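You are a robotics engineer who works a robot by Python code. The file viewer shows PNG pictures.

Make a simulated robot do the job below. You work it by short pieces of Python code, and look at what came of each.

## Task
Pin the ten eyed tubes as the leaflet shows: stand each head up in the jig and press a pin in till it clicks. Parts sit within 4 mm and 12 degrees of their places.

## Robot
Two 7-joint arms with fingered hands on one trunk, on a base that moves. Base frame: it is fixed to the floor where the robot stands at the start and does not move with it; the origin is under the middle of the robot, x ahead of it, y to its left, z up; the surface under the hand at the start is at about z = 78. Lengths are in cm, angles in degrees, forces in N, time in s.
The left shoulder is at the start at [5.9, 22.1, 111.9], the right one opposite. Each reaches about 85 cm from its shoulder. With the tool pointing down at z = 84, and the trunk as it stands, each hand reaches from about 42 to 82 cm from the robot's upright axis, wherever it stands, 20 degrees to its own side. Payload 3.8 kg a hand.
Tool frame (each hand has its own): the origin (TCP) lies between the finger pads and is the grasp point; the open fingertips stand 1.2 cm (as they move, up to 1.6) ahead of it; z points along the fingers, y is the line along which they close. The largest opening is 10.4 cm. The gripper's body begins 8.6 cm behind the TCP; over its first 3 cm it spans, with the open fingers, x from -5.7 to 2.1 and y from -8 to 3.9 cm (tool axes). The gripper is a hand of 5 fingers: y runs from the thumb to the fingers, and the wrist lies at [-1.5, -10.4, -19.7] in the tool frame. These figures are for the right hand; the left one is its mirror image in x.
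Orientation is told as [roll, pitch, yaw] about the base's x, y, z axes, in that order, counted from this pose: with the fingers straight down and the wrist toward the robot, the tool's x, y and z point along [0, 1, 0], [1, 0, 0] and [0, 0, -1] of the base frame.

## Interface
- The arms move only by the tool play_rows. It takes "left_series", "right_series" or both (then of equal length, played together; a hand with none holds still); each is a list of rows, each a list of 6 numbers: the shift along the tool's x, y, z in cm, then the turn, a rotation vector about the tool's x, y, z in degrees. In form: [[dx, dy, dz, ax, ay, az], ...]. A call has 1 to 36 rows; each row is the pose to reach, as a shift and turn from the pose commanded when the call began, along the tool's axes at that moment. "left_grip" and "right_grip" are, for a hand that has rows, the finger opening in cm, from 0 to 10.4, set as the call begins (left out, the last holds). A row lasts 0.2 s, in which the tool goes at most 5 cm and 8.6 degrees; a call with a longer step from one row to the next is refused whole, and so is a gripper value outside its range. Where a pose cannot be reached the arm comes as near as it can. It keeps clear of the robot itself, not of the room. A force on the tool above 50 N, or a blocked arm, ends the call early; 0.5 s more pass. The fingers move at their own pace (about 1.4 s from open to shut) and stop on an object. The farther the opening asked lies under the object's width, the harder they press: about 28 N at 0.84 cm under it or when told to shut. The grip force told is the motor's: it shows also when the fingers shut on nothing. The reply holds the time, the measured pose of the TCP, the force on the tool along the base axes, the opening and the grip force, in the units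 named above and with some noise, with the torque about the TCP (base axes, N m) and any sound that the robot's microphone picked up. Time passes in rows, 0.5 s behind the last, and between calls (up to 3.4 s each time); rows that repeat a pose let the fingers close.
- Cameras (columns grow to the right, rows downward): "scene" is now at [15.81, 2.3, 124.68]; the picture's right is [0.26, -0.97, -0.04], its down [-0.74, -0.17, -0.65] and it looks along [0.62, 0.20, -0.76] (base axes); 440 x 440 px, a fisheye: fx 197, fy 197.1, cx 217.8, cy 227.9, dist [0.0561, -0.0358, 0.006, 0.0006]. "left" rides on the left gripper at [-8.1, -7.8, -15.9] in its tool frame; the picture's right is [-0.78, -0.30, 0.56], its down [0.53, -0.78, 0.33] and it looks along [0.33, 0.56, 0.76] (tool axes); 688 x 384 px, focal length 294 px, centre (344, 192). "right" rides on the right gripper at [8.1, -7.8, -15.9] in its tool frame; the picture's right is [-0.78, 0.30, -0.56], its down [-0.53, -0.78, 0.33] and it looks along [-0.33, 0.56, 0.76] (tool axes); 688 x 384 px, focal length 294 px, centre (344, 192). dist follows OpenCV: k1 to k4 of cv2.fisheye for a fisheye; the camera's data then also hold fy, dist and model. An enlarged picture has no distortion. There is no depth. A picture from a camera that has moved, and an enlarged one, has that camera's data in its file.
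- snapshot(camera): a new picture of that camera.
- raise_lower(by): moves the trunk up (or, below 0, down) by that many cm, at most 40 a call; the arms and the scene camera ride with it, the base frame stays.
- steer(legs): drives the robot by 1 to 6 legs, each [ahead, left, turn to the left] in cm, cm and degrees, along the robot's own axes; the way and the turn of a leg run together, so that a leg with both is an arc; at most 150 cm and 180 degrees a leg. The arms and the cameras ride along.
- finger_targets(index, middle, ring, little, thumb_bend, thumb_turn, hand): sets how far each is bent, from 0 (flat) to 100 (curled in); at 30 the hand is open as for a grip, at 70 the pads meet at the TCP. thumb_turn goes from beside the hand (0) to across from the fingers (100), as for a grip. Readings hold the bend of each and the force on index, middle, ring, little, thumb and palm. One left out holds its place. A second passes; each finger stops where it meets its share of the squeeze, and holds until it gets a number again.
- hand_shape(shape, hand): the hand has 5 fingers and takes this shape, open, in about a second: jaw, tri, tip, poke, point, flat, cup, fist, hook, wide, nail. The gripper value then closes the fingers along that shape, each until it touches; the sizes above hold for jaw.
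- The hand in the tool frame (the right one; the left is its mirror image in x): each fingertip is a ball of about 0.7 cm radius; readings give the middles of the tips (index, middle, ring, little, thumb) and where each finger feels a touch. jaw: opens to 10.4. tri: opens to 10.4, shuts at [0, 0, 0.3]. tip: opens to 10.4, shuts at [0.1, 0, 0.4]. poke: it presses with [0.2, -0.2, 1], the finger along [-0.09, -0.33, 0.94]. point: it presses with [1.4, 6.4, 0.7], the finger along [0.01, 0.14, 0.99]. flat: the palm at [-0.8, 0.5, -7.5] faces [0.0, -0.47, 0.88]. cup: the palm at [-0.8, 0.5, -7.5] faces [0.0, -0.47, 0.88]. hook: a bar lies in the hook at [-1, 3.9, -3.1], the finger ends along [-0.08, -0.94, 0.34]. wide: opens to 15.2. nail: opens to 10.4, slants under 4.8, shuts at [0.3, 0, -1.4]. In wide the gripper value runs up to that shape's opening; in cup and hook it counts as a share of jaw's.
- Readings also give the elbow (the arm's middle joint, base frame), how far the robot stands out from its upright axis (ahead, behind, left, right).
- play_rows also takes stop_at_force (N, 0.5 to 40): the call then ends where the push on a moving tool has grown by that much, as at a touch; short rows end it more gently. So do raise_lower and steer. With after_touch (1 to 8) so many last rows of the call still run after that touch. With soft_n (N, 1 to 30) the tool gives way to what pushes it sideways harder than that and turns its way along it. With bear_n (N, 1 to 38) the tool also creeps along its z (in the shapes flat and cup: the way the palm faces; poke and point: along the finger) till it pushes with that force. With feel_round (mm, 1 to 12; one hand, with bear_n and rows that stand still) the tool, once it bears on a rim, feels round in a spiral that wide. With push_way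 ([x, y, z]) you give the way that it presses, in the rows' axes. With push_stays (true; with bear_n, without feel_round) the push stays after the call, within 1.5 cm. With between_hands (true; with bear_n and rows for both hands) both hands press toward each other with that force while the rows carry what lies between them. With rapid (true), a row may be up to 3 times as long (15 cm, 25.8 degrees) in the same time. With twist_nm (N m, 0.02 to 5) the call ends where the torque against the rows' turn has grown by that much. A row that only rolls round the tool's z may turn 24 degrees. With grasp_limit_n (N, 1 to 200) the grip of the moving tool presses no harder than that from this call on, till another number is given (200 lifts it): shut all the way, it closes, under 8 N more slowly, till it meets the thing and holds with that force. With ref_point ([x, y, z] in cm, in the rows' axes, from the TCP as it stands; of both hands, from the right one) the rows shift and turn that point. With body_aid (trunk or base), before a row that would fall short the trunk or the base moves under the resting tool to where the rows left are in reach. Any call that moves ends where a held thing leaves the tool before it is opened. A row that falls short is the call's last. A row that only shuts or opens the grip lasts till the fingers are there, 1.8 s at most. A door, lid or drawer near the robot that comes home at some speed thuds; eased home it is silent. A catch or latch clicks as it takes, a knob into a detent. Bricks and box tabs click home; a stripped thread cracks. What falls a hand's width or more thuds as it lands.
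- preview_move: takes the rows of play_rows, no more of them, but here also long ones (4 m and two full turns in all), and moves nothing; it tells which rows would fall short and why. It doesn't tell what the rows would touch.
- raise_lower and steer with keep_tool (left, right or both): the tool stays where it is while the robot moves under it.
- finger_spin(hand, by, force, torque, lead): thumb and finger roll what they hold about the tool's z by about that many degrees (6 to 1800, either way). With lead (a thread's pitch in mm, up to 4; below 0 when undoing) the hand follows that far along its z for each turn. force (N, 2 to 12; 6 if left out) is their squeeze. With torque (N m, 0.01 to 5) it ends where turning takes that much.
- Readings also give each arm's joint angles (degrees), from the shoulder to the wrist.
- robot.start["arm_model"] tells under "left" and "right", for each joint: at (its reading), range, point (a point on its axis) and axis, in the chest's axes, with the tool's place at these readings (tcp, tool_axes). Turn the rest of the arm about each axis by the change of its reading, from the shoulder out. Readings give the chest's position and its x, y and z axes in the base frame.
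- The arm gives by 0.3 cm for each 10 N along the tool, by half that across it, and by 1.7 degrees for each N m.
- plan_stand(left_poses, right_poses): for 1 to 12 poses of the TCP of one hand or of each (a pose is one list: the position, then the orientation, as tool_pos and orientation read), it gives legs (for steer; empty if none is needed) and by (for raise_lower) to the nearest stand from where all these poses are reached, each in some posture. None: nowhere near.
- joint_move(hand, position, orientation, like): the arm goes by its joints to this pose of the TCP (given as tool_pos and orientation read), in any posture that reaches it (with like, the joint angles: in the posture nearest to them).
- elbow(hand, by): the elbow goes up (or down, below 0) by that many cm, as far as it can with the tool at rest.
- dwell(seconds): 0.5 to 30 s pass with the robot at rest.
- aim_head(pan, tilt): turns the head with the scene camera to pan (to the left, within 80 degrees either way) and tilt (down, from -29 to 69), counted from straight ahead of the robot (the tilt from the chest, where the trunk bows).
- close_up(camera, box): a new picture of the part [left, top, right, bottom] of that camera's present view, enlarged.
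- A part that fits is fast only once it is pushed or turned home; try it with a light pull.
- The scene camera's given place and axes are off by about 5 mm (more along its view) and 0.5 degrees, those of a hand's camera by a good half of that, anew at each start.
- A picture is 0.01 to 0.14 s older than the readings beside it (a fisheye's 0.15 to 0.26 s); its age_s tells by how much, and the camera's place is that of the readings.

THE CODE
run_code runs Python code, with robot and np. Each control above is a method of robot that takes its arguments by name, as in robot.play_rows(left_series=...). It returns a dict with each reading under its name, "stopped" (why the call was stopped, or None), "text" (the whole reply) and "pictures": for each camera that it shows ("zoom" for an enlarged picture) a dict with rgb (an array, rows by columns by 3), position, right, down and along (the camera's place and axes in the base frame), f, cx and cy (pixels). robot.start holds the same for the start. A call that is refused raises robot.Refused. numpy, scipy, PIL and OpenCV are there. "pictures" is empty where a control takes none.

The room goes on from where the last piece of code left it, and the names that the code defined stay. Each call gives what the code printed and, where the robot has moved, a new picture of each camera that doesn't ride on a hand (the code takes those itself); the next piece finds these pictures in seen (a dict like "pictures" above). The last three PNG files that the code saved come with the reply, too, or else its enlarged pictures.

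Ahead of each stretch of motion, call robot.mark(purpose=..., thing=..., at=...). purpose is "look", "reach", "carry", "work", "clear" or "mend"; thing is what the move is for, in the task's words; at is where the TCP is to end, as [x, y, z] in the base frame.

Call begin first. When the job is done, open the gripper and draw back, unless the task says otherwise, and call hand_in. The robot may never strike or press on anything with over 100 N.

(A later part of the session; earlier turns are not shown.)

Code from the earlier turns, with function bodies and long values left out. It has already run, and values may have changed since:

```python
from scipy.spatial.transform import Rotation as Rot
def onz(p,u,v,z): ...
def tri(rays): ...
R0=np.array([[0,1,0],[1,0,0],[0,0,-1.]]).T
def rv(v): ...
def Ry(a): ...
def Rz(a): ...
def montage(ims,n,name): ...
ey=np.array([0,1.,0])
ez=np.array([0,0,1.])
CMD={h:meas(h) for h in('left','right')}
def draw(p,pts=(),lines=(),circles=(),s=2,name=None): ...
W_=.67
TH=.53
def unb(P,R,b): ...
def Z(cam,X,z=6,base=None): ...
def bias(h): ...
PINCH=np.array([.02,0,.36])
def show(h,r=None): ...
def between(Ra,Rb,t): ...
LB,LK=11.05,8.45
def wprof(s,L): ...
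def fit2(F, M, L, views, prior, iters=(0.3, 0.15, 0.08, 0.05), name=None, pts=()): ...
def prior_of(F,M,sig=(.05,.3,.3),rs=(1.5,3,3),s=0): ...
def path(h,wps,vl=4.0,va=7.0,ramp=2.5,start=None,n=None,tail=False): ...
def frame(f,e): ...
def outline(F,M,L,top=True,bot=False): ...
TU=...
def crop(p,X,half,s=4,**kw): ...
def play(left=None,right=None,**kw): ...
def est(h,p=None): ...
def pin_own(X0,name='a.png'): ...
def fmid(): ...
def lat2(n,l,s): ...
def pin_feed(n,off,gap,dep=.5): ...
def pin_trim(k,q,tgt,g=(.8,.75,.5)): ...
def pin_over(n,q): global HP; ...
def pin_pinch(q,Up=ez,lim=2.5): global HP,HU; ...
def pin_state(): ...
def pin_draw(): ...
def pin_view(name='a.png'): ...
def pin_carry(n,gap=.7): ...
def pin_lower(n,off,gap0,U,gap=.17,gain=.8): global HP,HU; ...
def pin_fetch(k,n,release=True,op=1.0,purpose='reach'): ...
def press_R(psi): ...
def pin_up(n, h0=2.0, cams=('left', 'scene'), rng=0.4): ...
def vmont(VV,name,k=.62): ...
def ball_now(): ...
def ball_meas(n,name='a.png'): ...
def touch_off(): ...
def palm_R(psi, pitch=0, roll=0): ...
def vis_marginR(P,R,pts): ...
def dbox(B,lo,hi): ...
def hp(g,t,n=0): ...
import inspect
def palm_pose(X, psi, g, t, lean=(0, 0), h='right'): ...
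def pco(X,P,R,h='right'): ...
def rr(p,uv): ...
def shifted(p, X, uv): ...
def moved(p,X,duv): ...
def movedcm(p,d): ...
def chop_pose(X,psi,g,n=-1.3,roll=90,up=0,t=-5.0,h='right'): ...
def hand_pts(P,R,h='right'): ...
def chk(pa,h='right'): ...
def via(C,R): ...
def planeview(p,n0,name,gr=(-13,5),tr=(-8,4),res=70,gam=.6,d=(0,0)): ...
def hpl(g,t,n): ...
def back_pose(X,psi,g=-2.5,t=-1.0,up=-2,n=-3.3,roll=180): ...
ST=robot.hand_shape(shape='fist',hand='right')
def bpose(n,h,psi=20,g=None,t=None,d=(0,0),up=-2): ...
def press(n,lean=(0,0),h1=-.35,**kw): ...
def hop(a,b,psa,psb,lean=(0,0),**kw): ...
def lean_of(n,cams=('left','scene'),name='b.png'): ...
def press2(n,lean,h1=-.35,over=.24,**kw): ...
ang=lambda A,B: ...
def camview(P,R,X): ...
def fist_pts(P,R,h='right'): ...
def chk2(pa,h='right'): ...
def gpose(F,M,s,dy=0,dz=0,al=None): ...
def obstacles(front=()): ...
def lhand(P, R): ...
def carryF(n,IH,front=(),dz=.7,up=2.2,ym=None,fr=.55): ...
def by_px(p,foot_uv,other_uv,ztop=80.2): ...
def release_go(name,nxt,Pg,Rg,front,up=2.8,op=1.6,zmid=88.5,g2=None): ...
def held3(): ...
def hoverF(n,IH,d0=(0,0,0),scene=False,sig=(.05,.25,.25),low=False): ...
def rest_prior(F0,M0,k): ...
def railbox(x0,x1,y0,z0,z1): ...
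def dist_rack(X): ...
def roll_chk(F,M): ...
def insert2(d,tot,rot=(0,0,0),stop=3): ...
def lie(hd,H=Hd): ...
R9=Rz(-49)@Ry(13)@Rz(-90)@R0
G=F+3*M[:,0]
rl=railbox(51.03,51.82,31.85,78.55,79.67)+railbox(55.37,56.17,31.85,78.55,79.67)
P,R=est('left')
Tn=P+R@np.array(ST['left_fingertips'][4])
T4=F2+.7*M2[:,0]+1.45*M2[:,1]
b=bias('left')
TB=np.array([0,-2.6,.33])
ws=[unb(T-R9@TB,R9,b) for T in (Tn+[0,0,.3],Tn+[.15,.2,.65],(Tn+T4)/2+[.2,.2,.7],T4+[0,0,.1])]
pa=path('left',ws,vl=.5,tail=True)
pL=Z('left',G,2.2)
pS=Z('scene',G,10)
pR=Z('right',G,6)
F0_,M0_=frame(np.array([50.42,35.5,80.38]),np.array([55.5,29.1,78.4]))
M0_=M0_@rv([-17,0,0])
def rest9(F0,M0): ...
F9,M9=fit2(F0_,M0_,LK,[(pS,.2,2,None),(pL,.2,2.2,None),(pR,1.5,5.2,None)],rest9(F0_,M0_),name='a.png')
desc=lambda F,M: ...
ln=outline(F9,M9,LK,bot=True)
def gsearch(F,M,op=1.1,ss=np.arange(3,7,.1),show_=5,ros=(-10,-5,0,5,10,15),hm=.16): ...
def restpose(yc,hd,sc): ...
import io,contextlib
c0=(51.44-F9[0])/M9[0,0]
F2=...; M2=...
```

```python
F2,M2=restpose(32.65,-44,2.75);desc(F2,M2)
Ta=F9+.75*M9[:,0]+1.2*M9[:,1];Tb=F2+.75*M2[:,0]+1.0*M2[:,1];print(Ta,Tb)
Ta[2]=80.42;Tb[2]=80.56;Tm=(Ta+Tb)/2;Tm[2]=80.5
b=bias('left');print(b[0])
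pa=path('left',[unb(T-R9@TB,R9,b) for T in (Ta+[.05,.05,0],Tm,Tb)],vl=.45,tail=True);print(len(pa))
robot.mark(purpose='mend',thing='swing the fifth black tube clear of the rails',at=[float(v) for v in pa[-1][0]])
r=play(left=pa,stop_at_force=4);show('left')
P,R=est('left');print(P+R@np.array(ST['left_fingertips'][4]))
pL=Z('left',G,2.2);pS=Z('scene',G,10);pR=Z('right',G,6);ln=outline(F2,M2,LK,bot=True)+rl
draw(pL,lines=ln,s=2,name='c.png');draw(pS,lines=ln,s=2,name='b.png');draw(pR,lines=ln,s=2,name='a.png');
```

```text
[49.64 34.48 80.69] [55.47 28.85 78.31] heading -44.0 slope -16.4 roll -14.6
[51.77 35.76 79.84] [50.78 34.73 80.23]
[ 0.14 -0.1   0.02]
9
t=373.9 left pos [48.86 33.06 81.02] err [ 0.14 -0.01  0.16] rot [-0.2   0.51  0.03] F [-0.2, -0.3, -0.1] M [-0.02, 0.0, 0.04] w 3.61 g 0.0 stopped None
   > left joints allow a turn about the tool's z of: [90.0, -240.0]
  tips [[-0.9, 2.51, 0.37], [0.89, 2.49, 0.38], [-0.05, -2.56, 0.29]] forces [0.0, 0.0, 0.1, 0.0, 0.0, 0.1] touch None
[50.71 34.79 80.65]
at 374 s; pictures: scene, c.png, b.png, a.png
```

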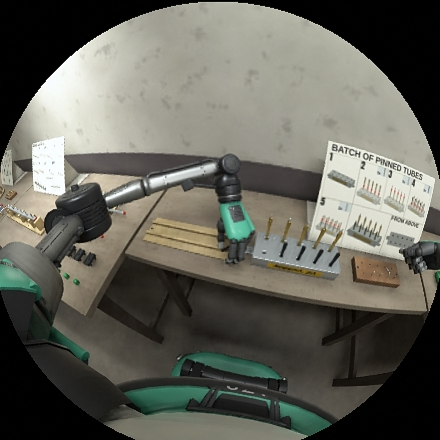

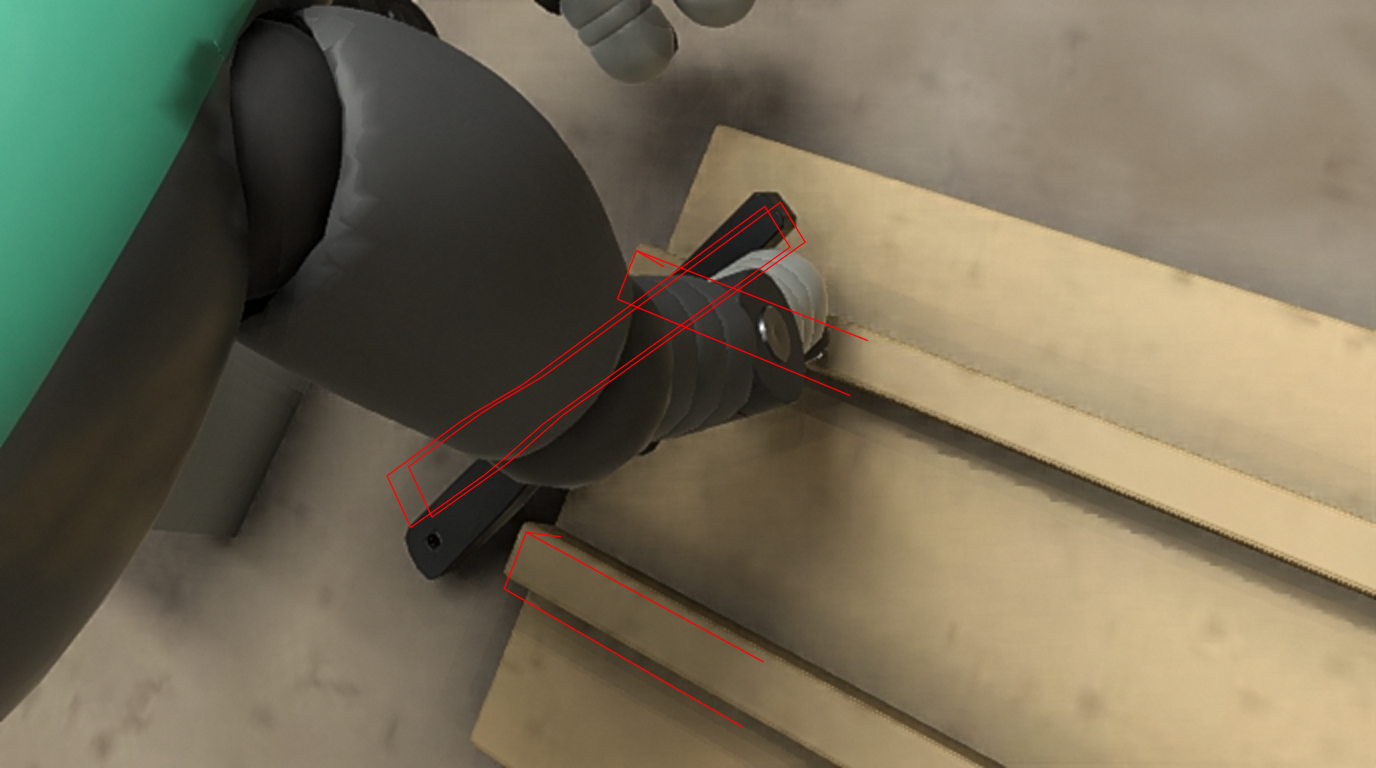

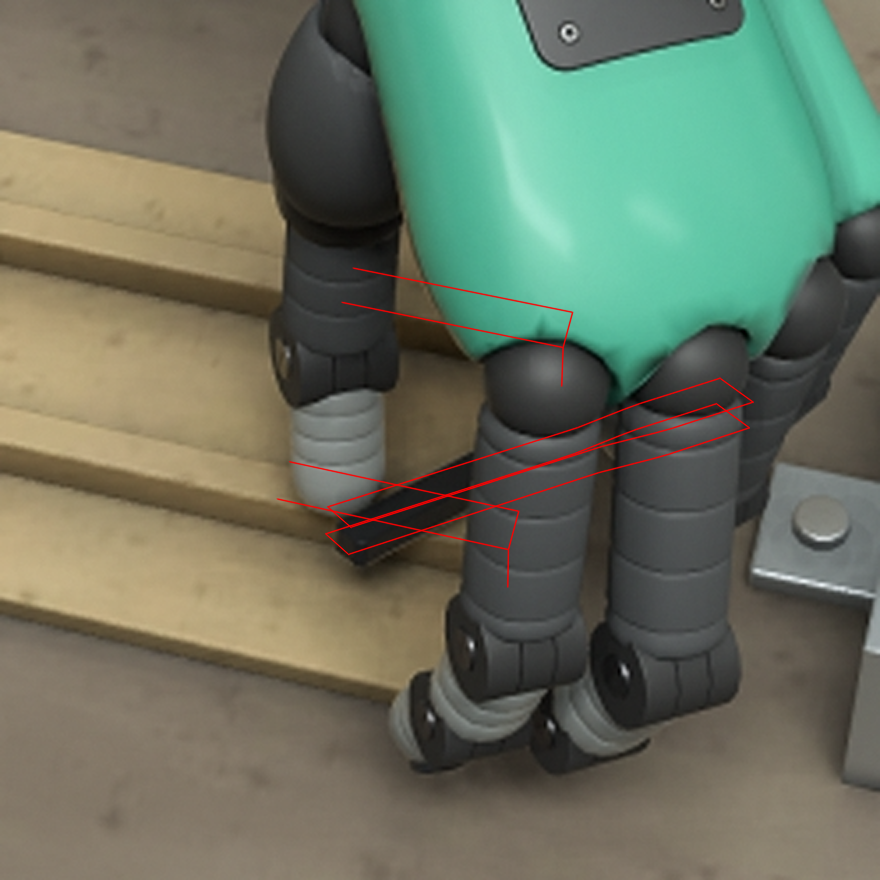

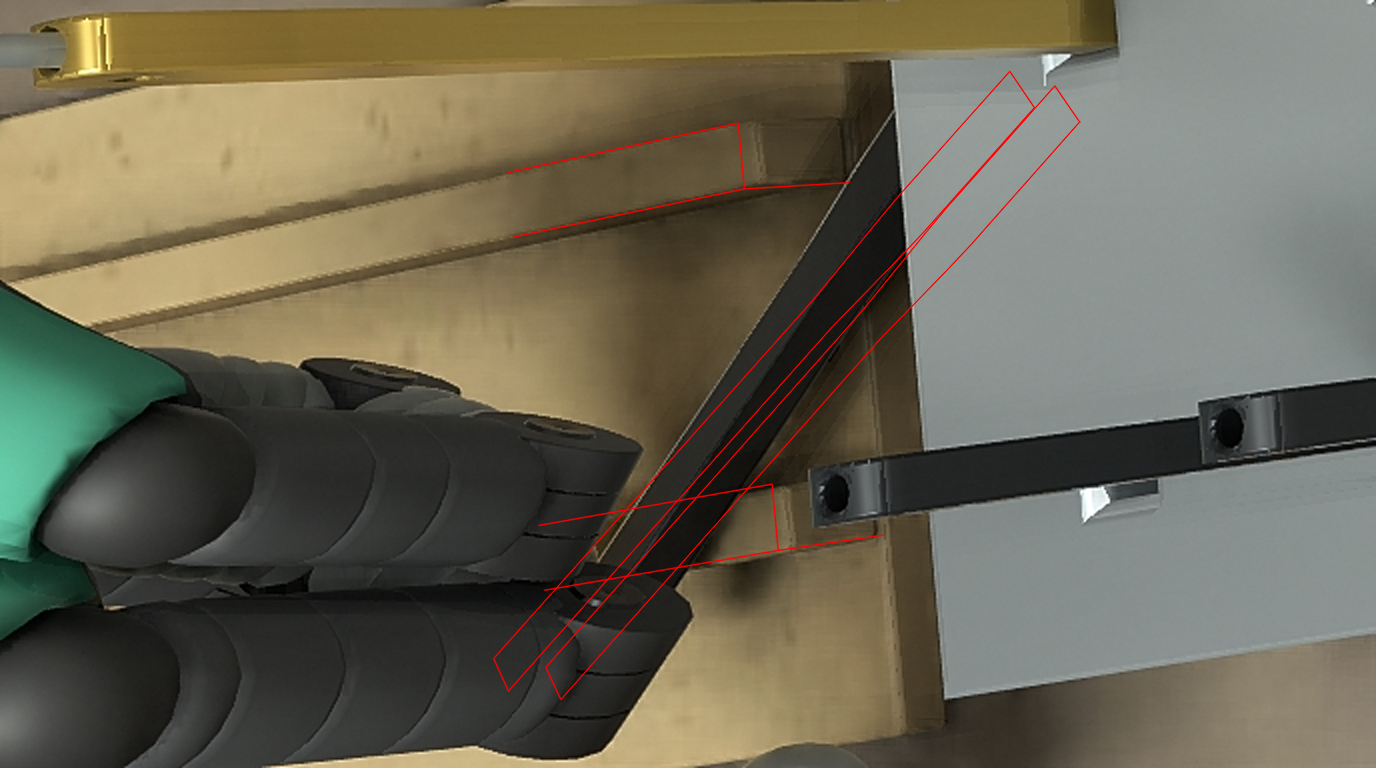

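```python
Ff,e=tri([rr(pL,(778/2,208/2)),rr(pS,(350/2,550/2))]);print(Ff,e)
Hh=onz(pL,424/2,556/2,78.45) if len(inspect.signature(onz).parameters)==4 else onz(pL,(424/2,556/2),78.45);print(Hh,np.linalg.norm(Hh-Ff))
F0_,M0_=frame(Ff,Hh);M0_=M0_@rv([-10,0,0])
F9,M9=fit2(F0_,M0_,LK,[(pS,.2,2.3,None),(pL,.2,1.2,None),(pL,7.2,8.2,None),(pR,2.2,6.2,None)],rest9(F0_,M0_),name='a.png');desc(F9,M9)
ln=outline(F9,M9,LK,bot=True)+rl
montage([crop(p,F9+4*M9[:,0],5,lines=ln) for p in(pL,pS,pR)],3,'b.png')
o=gsearch(F9,M9,ss=np.arange(2.6,6,.2),show_=14);
```

```text
[49.43 34.23 80.53] [0.002, 0.002]
[56.12 29.64 78.45] 8.3818863902457
fit dx [ 0.01  0.02  0.07  2.93  1.08 -0.21] sd [0.04 0.01 0.01 1.22 0.16 0.09] inl 0.93 n 103
[49.46 34.24 80.59] [56.15 29.59 78.34] heading -34.8 slope -15.4 roll -6.9
[  0.05   2.8  -10.     0.     0.  ] [0.1  0.14 0.13] [ 0.14  0.14 -0.12]
[ 0.04  2.8  -5.    0.    0.1 ] [0.1  0.14 0.21] [0.15 0.15 0.07]
[ 0.02  2.8  -5.    0.    0.05] [0.06 0.12 0.19] [0.1  0.1  0.02]
[ 0.   2.8 -5.   0.   0. ] [0.02 0.1  0.18] [ 0.05  0.05 -0.03]
[-0.03  2.8  -5.   -3.    0.05] [0.02 0.14 0.2 ] [0.05 0.15 0.02]
[-0.04  4.6   5.    0.    0.  ] [0.06 0.44 0.02] [-0.13 -0.13  0.15]
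[-0.04  2.6  -5.    0.    0.1 ] [0.22 0.02 0.05] [0.15 0.15 0.07]
[-0.05  2.8  -5.    0.   -0.05] [-0.01  0.09  0.16] [-0.   -0.   -0.08]
[-0.05  2.6  -5.   -3.    0.05] [0.15 0.01 0.03] [0.05 0.15 0.02]
[ -0.05   3.   -10.     0.     0.  ] [0.01 0.3  0.11] [ 0.14  0.14 -0.12]
[-0.05  2.6  -5.    0.    0.05] [ 0.18 -0.01  0.03] [0.1  0.1  0.02]
[-0.05  2.8  -5.   -3.    0.  ] [-0.01  0.12  0.18] [ 0.    0.1  -0.03]
[-0.05  2.6  -5.   -6.    0.  ] [0.09 0.01 0.02] [-0.04  0.14 -0.03]
[-0.05  2.6  -5.   -3.    0.  ] [ 0.12 -0.01  0.02] [ 0.    0.1  -0.03]
at 374 s; pictures: a.png, b.png
```

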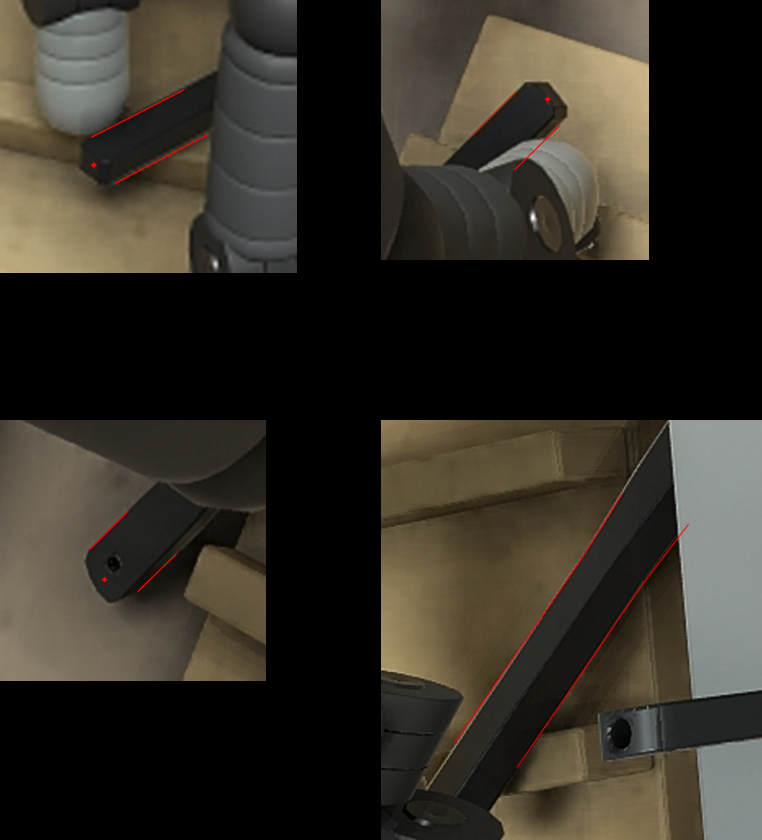

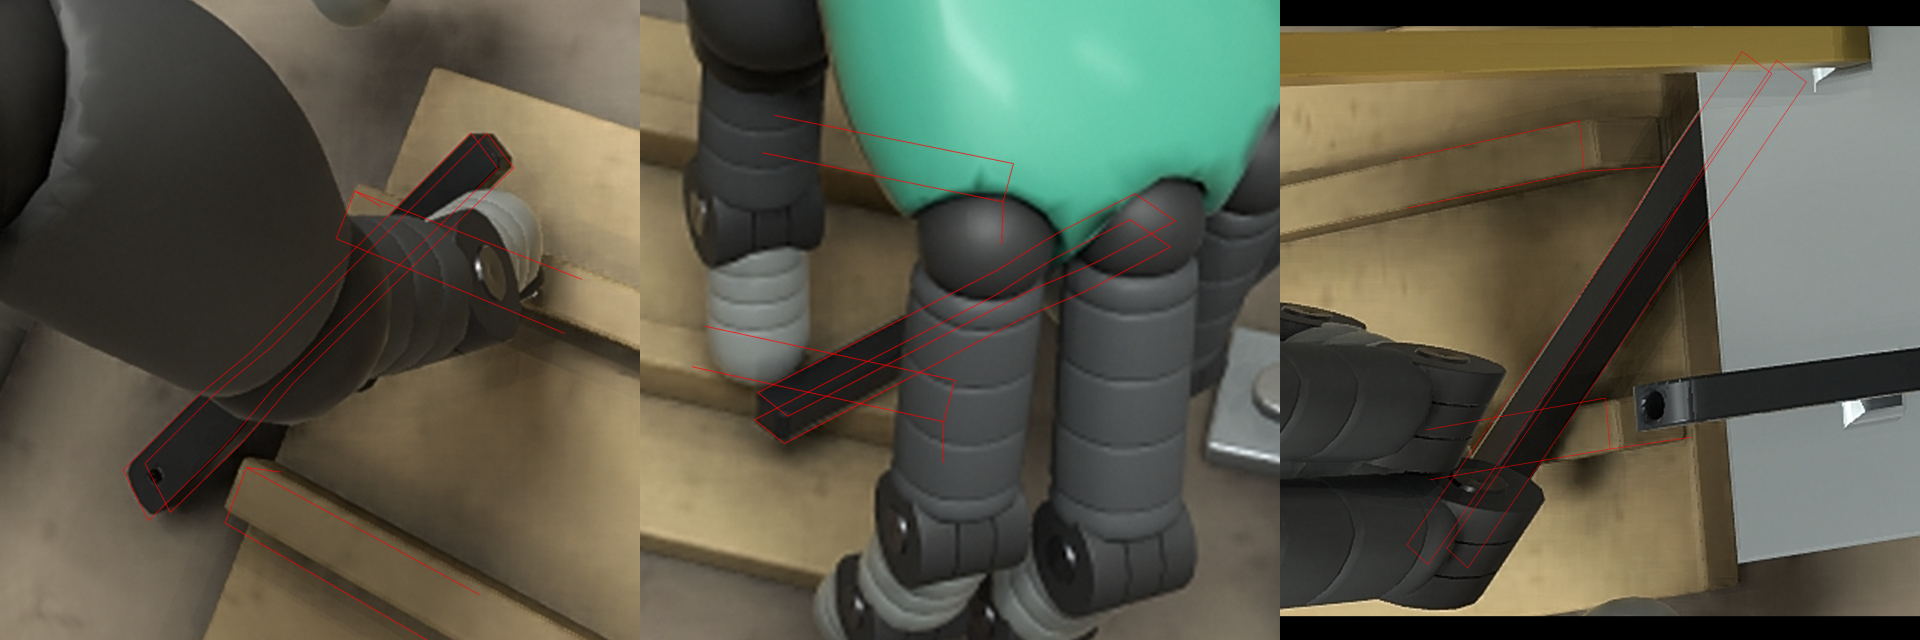

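```python
TU['t9']=(F9,M9);F,M=F9,M9;Mg=M@rv([7,0,0])
Pg,Rg=gpose(F,Mg,4.7,dz=.08,al=-2,dy=.05);b=bias('left');Pc,Rc=unb(Pg,Rg,b)
P0,R0_=CMD['left']
pa=path('left',[(P0+[.25,.3,.9],between(R0_,Rc,.1)),((P0+Pc)/2+[0,0,2.0],between(R0_,Rc,.65)),(Pc+[0,0,1.15],Rc)],vl=1.2,tail=True);print(len(pa))
def inner(P,R):
    L=np.array([[2.8,1.07,-3.9],[4.4,.4,-4.7],[4.8,1.6,-8.3],[3,2.4,-7.9],[1,3.4,-3],[3,3.4,-9.5]]);return P+L@R.T
print('clear of tubes',np.linalg.norm(inner(Pg,Rg)[:,None]-obstacles(['F1']),axis=2).min(1).round(1),inner(Pg,Rg).round(1))
robot.mark(purpose='reach',thing='fifth black tube',at=[float(v) for v in Pg])
r=play(left=pa,left_grip=1.1);show('left')
P,R=est('left');tp_=[P+R@np.array(t) for t in np.array(ST['left_fingertips'])[[0,1,4]]]
print([ (M.T@(t-[0,0,1.15]-F)).round(2) for t in tp_],[round(dist_rack(t-[0,0,1.15])-.7,2) for t in tp_])
G=F+4.7*M[:,0];pL=Z('left',G,3);pS=Z('scene',G,12);cl=[(t,.7) for t in tp_]
draw(pL,lines=outline(F,M,LK,bot=True)+rl,circles=cl,s=2,name='c.png');draw(pS,lines=outline(F,M,LK),circles=cl,s=2,name='b.png');
```

```text
9
clear of tubes [5.8 5.8 4.4 4.1 5.7 3.1] [[55.7 28.7 82.9]
 [57.5 28.3 83.3]
 [57.8 26.6 86.7]
 [55.8 27.  86.8]
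 [52.7 27.9 82.5]
 [55.6 26.  88.3]]
t=375.9 left pos [53.42 31.45 80.9 ] err [ 0.29 -0.26  0.05] rot [-0.06  0.23 -0.47] F [0.5, 0.0, -0.6] M [0.02, 0.01, -0.02] w 1.18 g 0.1 stopped None
   > left joints allow a turn about the tool's z of: [80.0, -250.0]
  tips [[-0.94, 1.24, 0.36], [0.89, 1.37, 0.25], [0.01, -1.4, 0.29]] forces [0.1, 0.1, 0.0, 0.1, 0.1, 0.0] touch None
[array([ 3.85, -1.23, -0.11]), array([ 5.67, -1.39,  0.05]), array([4.81, 1.37, 0.33])] [np.float64(0.16), np.float64(0.6), np.float64(0.16)]
at 376 s; pictures: scene, c.png, b.png
```

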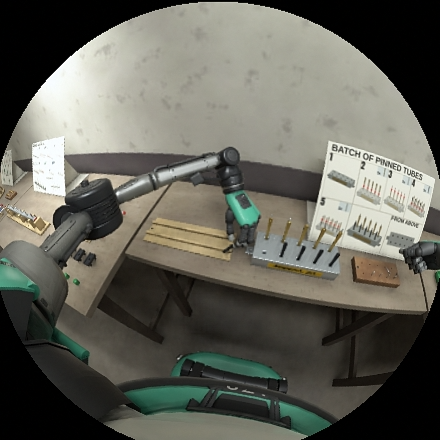

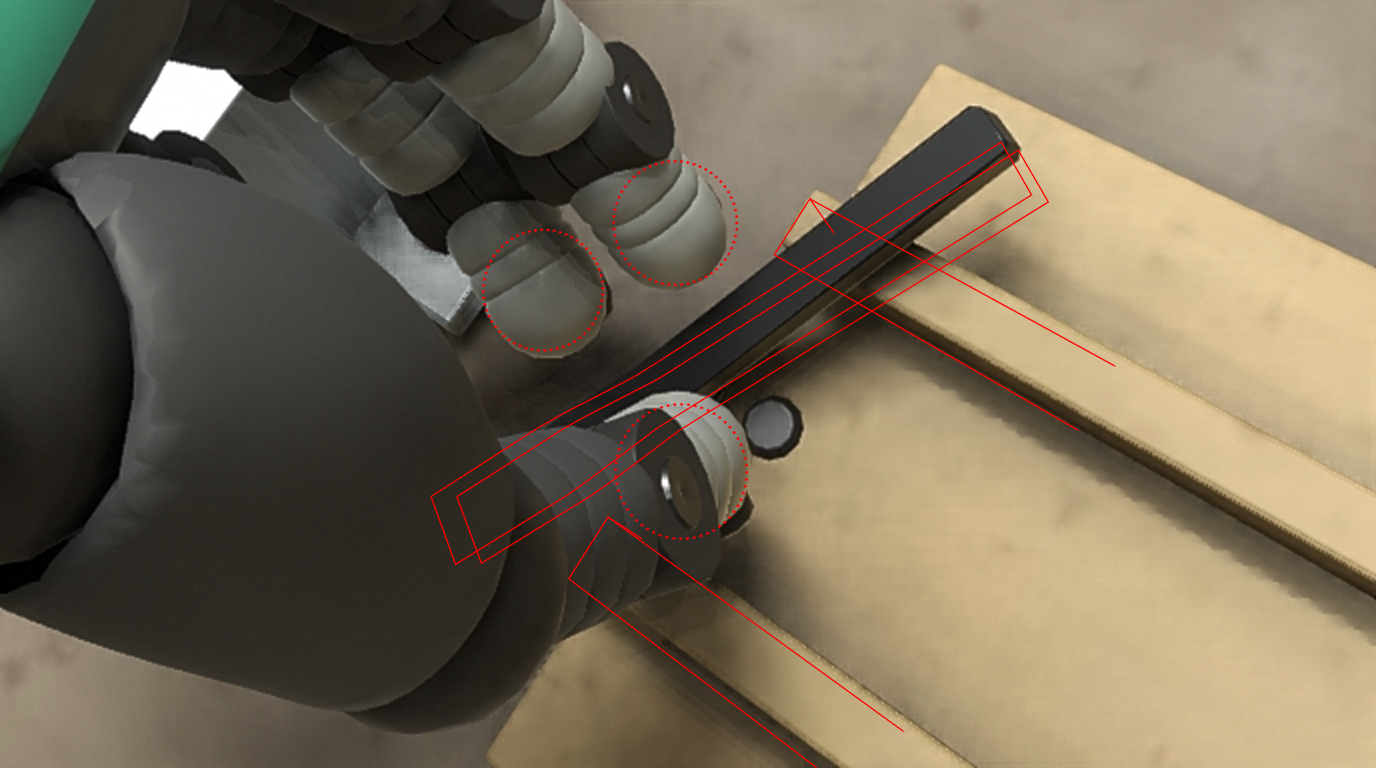

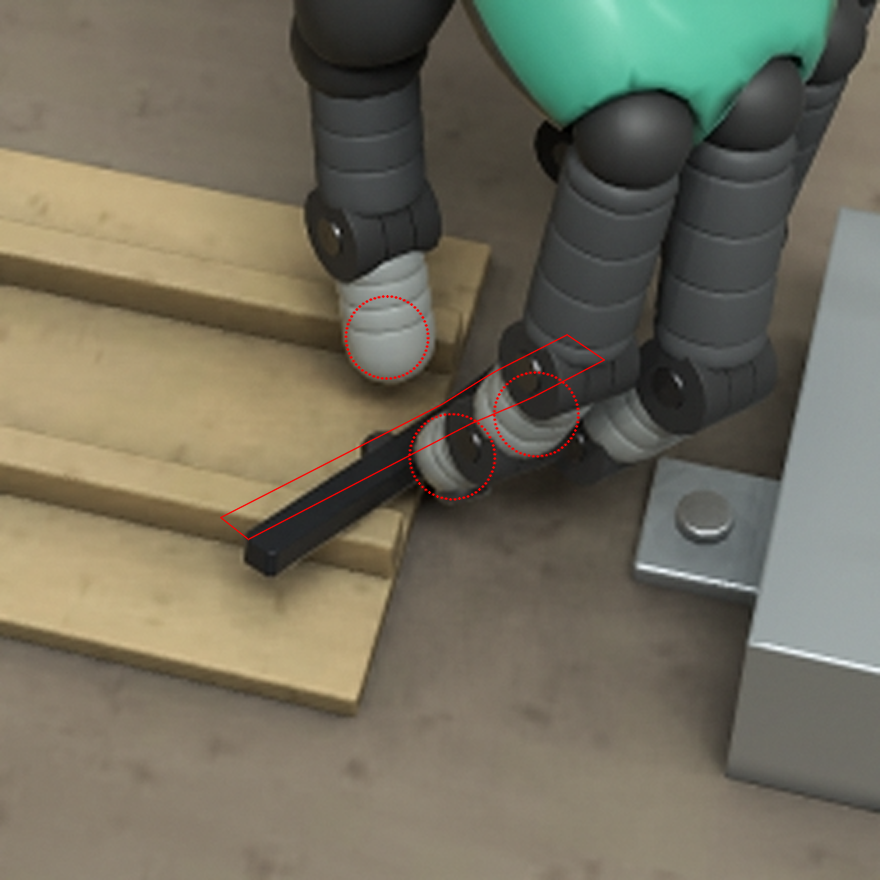

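```python
pR=Z('right',G,6)
Ff,e=tri([rr(pL,(997/2,131/2)),rr(pS,(260/2,560/2))]);print(Ff,e)
F0_,M0_=frame(Ff,F9+LK*M9[:,0]+[.1,0,0]);M0_=M0_@rv([-8,0,0])
F9,M9=fit2(F0_,M0_,LK,[(pS,.2,3.5,None),(pL,.2,4.2,None),(pR,.3,6.2,None)],rest9(F0_,M0_),name='a.png');desc(F9,M9)
ln=outline(F9,M9,LK,bot=True)+rl
montage([crop(p,F9+4*M9[:,0],5,lines=ln) for p in(pL,pS,pR)],3,'b.png')
o=gsearch(F9,M9,ss=np.arange(3.4,6,.2),show_=8)
print([ (M9.T@(t-[0,0,1.15]-F9)).round(2) for t in tp_])
```

```text
[49.18 33.73 80.61] [0.012, 0.012]
fit dx [-0.01  0.01  0.02  1.73  1.51  0.65] sd [0.04 0.01 0.01 1.12 0.2  0.15] inl 0.96 n 106
[49.19 33.74 80.63] [56.19 29.71 78.15] heading -29.9 slope -17.0 roll -5.9
[0.01 4.   0.   0.   0.05] [0.05 0.64 0.06] [0.01 0.01 0.11]
[0.01 4.2  5.   0.   0.  ] [0.11 0.42 0.07] [-0.13 -0.13  0.15]
[-0.    4.    0.   -3.    0.05] [0.04 0.68 0.06] [-0.04  0.06  0.11]
[-0.   3.8 -5.   0.   0.1] [0.06 0.85 0.06] [0.15 0.15 0.07]
[-0.01  4.    0.   -6.    0.05] [0.04 0.73 0.06] [-0.08  0.1   0.11]
[-0.01  4.    0.   -3.    0.1 ] [0.06 0.73 0.11] [0.01 0.11 0.16]
[-0.01  4.    0.    0.    0.  ] [0.04 0.59 0.02] [-0.04 -0.04  0.06]
[-0.01  4.2   0.    0.    0.1 ] [0.15 0.63 0.05] [0.06 0.06 0.16]
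[array([ 3.73, -0.98, -0.02]), array([ 5.53, -1.3 ,  0.17]), array([4.9 , 1.53, 0.45])]
at 376 s; pictures: a.png, b.png
```

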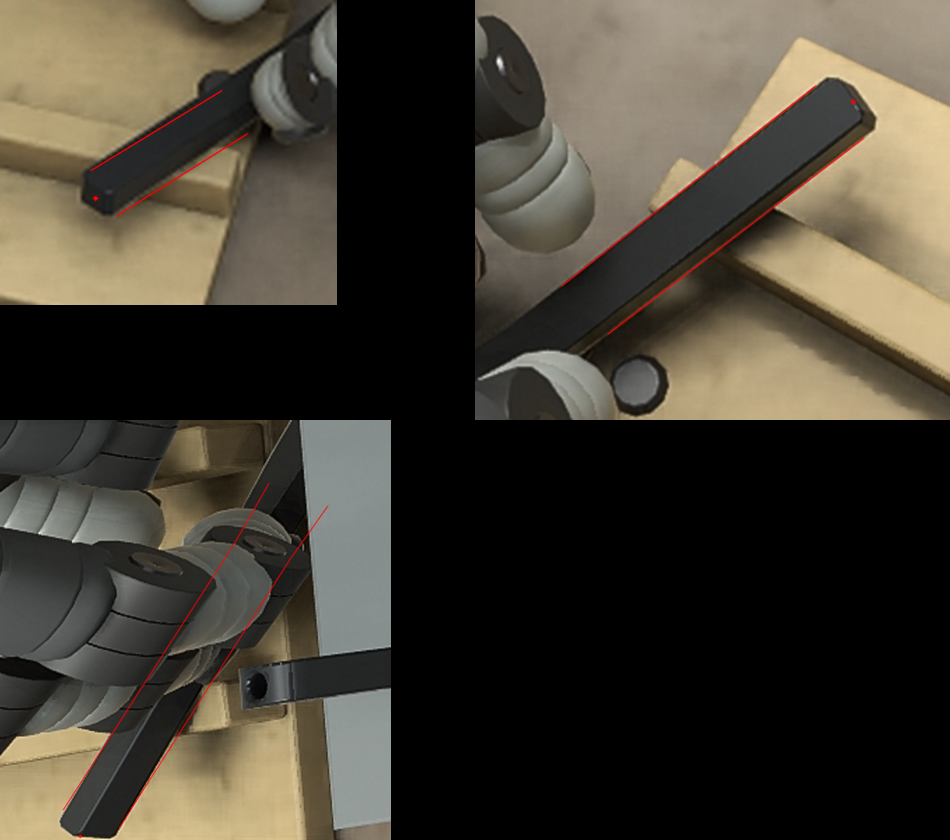

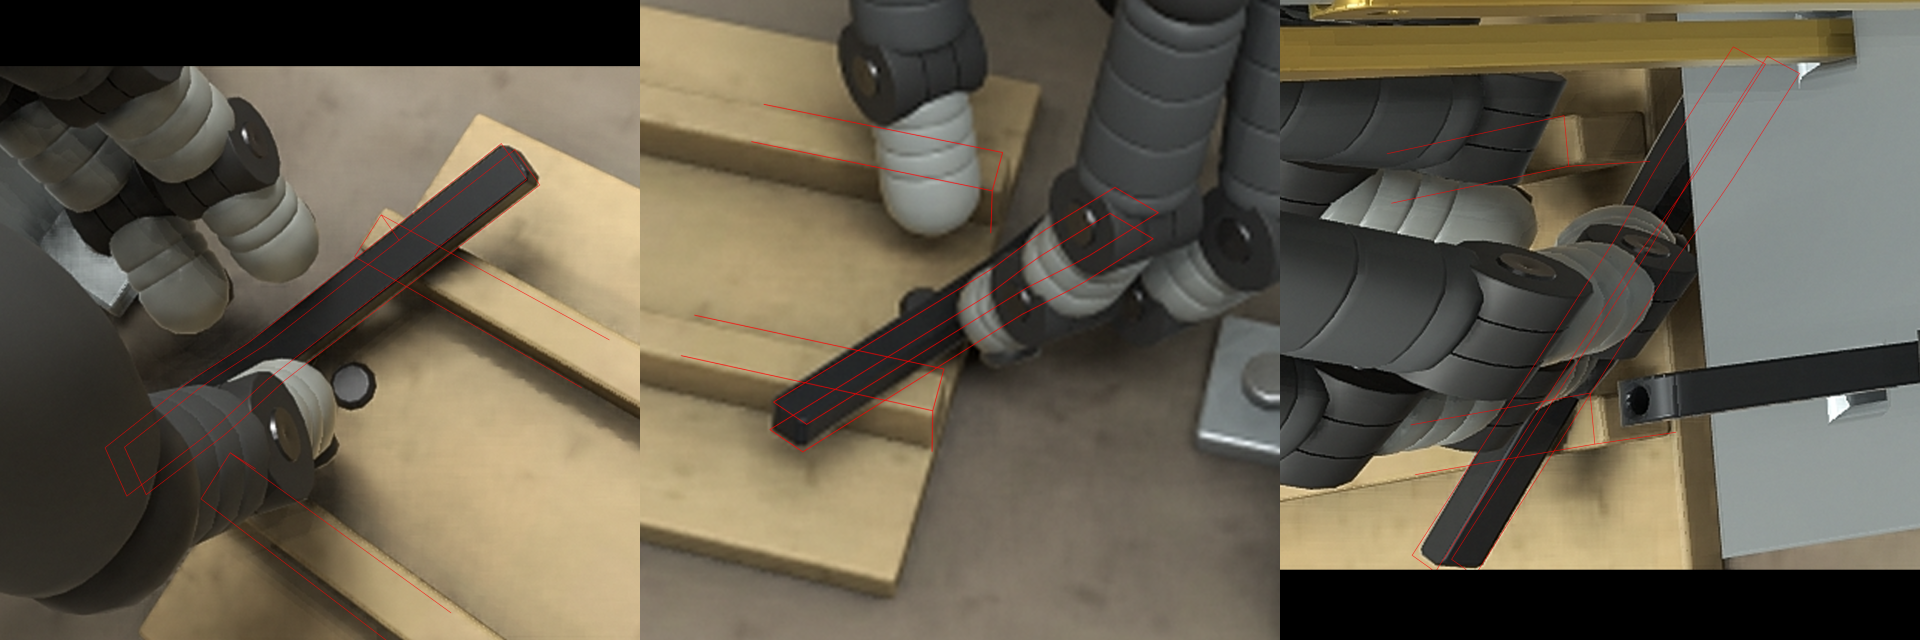

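```python
print('screw',tri([rr(pL,(773/2,427/2)),rr(pS,(383/2,448/2))]))
F0_,M0_=frame(np.array([49.19,33.74,80.62]),np.array([56.27,29.85,78.34]));M0_=M0_@rv([-8,0,0])
F9,M9=fit2(F0_,M0_,LK,[(pS,.2,3.5,None),(pL,.2,4.2,None),(pR,.3,1.8,None),(pR,5.6,6.6,None)],lambda F,M:np.r_[rest9(F0_,M0_)(F,M),((F+LK*M[:,0])[2]-78.35)/.01],iters=(.15,.08,.05));desc(F9,M9)
TU['t9']=(F9,M9);F,M=F9,M9;Mg=M@rv([7,0,0])
Pg,Rg=gpose(F,Mg,4.75,dz=.05,al=-2,dy=.05)
tl=np.array([[-.9,1.28,.38],[.9,1.33,.35],[0,-1.38,.3]])
print([(M.T@(Pg+Rg@t-F)).round(2) for t in tl],[(Pg+Rg@t).round(2) for t in tl],[round(dist_rack(Pg+Rg@t)-.7,2) for t in tl])
P,R=est('left');print(Pg-P,np.degrees(Rot.from_matrix(Rg@R.T).as_rotvec()))
montage([crop(p,F9+4*M9[:,0],5,lines=outline(F9,M9,LK,bot=True)) for p in(pL,pS,pR)],3,'b.png')
```

```text
screw (array([53.07, 32.58, 78.81]), [0.039, 0.039])
fit dx [ 0.02 -0.01 -0.01  1.95 -0.29 -0.19] sd [0.04 0.01 0.01 1.09 0.11 0.13] inl 0.99 n 118
[49.2  33.72 80.61] [56.33 29.78 78.35] heading -28.9 slope -15.5 roll -5.9
[array([ 3.83, -1.22, -0.15]), array([ 5.63, -1.28, -0.07]), array([4.73, 1.41, 0.28])] [array([51.83, 30.86, 79.56]), array([53.34, 29.97, 79.17]), array([53.91, 32.75, 79.47])] [np.float64(0.39), np.float64(0.47), np.float64(0.22)]
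[-0.05 -0.04 -1.15] [ 0.77 -0.35  6.02]
at 376 s; pictures: b.png
```

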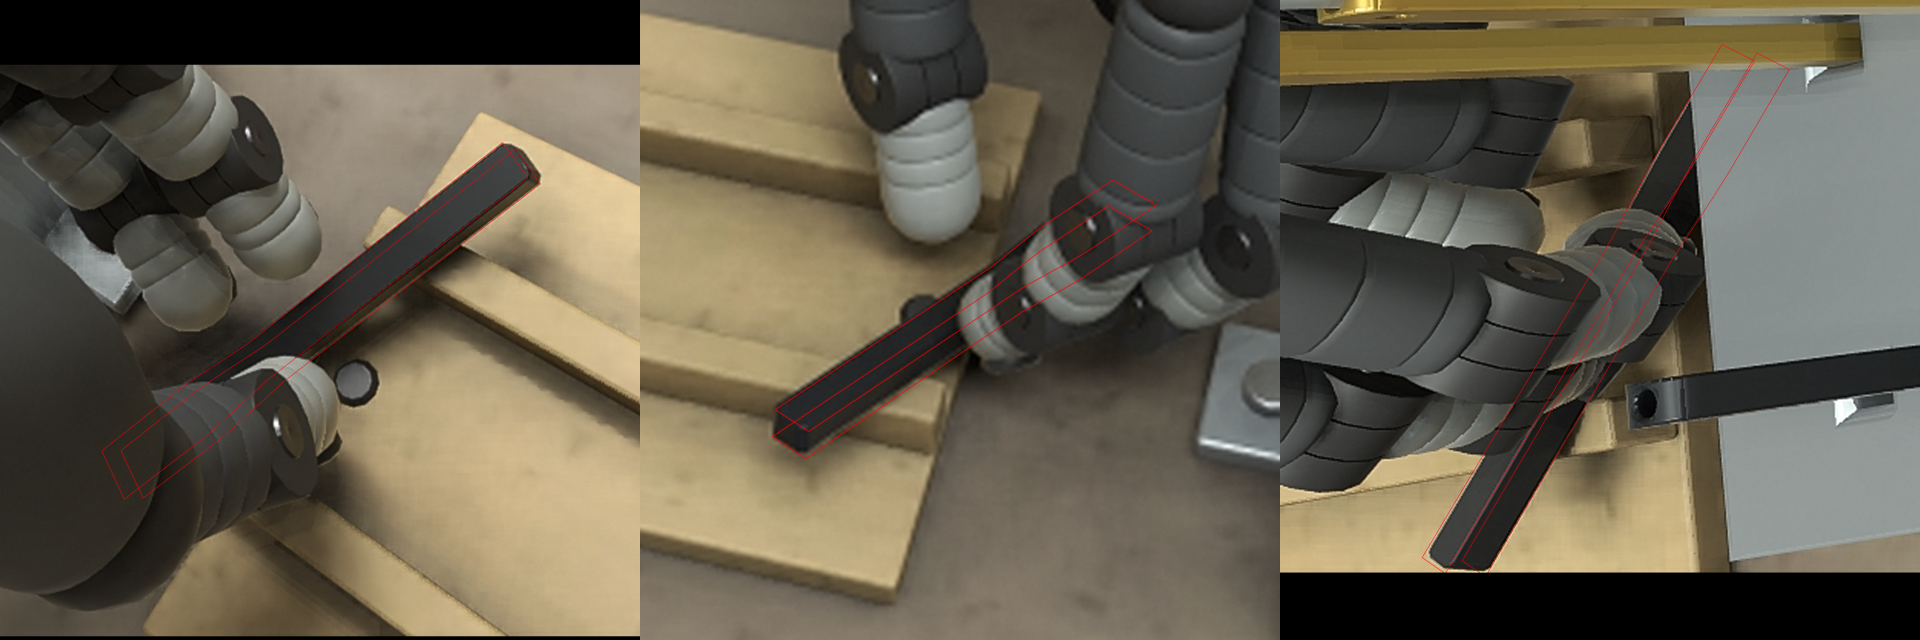

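```python
Mg=M@rv([4,0,0]);Pg,Rg=gpose(F,Mg,4.72,dz=.05,al=-2,dy=.08)
Pc,Rc=unb(Pg,Rg,bias('left'));P0,R0_=CMD['left'];print(Pc-P0)
r=play(left=[(Pc+[0,0,z],between(R0_,Rc,k)) for z,k in((.95,.55),(.65,1),(.3,1),(.08,1),(0,1))],stop_at_force=3.5);show('left')
if not r['stopped']:
    r=play(left=[CMD['left']],left_grip=.1,grasp_limit_n=7);show('left')
pL=Z('left',G,3);pS=Z('scene',G,12)
draw(pL,lines=outline(F,M,LK,bot=True),s=2,name='c.png');draw(pS,lines=outline(F,M,LK),s=2,name='b.png');
```

```text
[-0.05  0.02 -1.15]
t=377.7 left pos [53.28 31.71 79.71] err [0. 0. 0.] rot [0. 0. 0.] F [-0.1, -0.5, 1.1] M [0.01, -0.01, -0.01] w 1.19 g 0.0 stopped stopped in row 5 (left hand): the force on the tool changed by as much as was asked; the commanded pose now lies on the row's line, as far along as the tool got
   > left joints allow a turn about the tool's z of: [80.0, -250.0]
   > stopped in row 5 (left hand): the force on the tool changed by as much as was asked; the commanded pose now lies on the row's line, as far along as the tool got
  tips [[-0.94, 1.24, 0.36], [0.89, 1.37, 0.25], [0.07, -1.33, 0.32]] forces [0.1, 0.0, 0.0, 0.0, 1.2, 0.0] touch [None, None, None, None, [0.6, -1.52, 1.08]]
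at 378 s; pictures: scene, c.png, b.png
```

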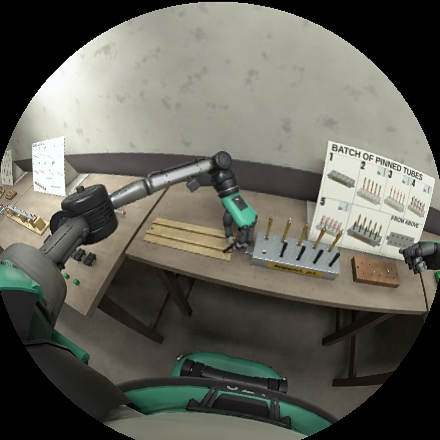

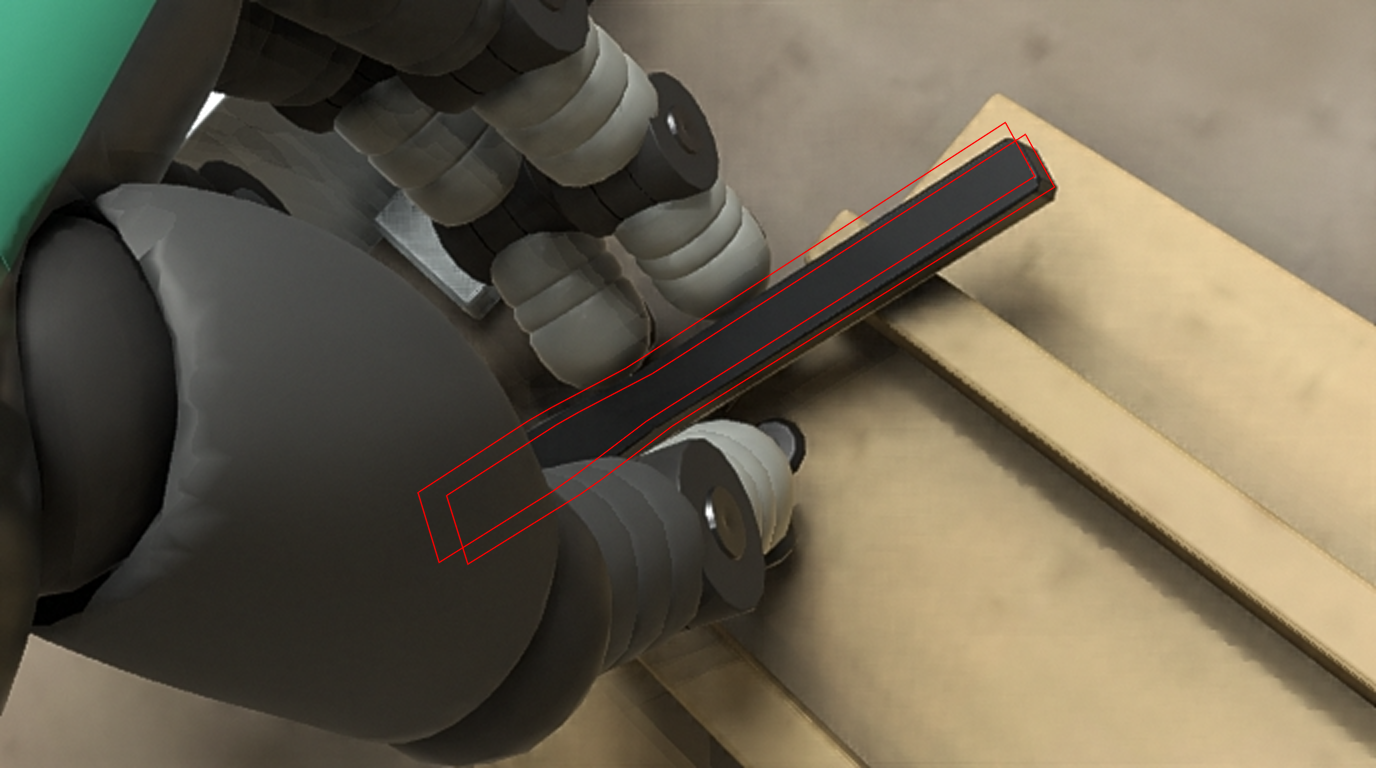

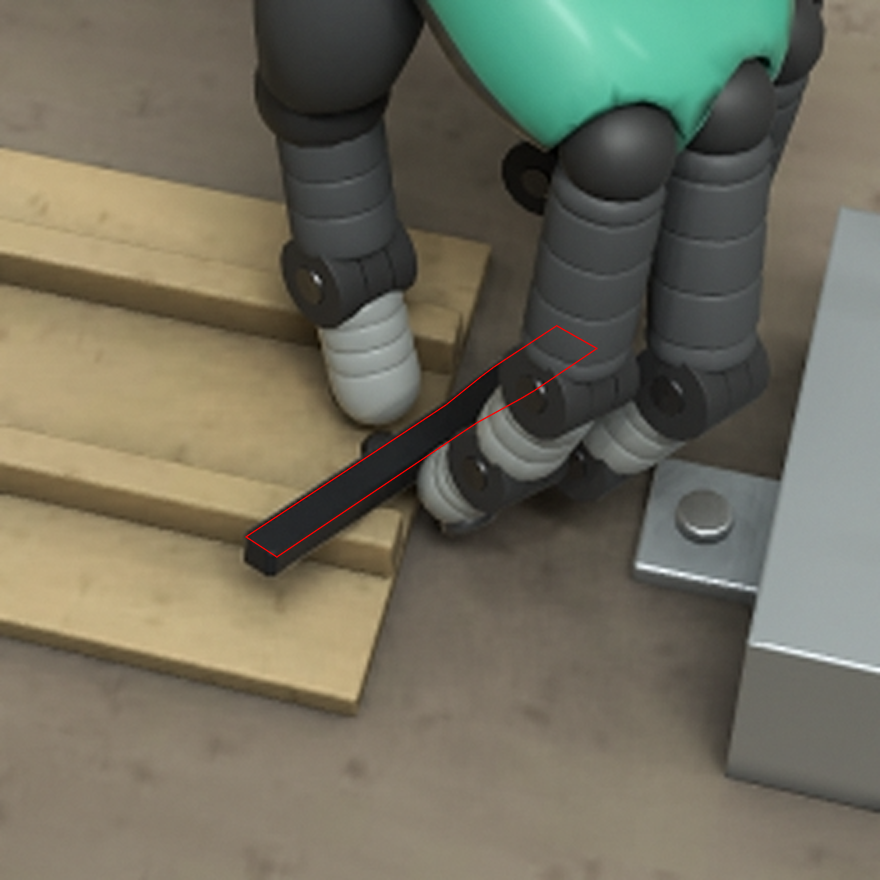

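```python
r=play(left=[CMD['left']],left_grip=.1,grasp_limit_n=7);show('left')
pL=Z('left',G,3);pS=Z('scene',G,12);pR=Z('right',G,6)
Fa,Ma=fit2(F,M,LK,[(pS,.2,3.0,None),(pR,.2,1.8,None),(pL,.2,3.3,None)],prior_of(F,M,sig=(.05,.3,.3),rs=(5,4,4)),iters=(.3,.15,.08,.05),name='a.png');desc(Fa,Ma)
P,R=est('left');print('grip point in tool',R.T@(Fa+4.72*Ma[:,0]-P),'axis',R.T@Ma[:,0],'w',R.T@Ma[:,1])
draw(pL,lines=outline(Fa,Ma,LK,bot=True),s=2,name='c.png');
```

```text
t=379.0 left pos [53.28 31.56 79.88] err [ 0.   -0.15  0.17] rot [ 0.05  0.09 -0.  ] F [-0.2, 0.0, 0.5] M [0.01, 0.0, 0.03] w 0.41 g 7.6 stopped None
   > left_mean force: [0.39, 0.32, 1.25]
   > right_mean force: [0.0, -0.08, -0.18]
   > left joints allow a turn about the tool's z of: [80.0, -250.0]
  tips [[-0.95, 0.84, 0.43], [0.89, 0.97, 0.41], [-0.03, -0.89, 0.32]] forces [3.4, 2.9, 0.0, 0.1, 6.2, 0.0] touch [[-0.84, 0.29, 0.35], [0.99, 0.39, 0.27], None, None, [-0.1, -0.4, 0.34]]
fit dx [ 0.    0.38  0.02  5.61 -0.4  -2.19] sd [0.05 0.01 0.01 1.83 0.4  0.24] inl 0.99 n 97
[49.38 34.06 80.59] [56.37 29.83 78.41] heading -31.2 slope -14.9 roll -1.0
grip point in tool [ 0.07 -0.08  0.43] axis [1.   0.04 0.03] w [ 0.04 -1.   -0.02]
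at 379 s; pictures: scene, a.png, c.png
```

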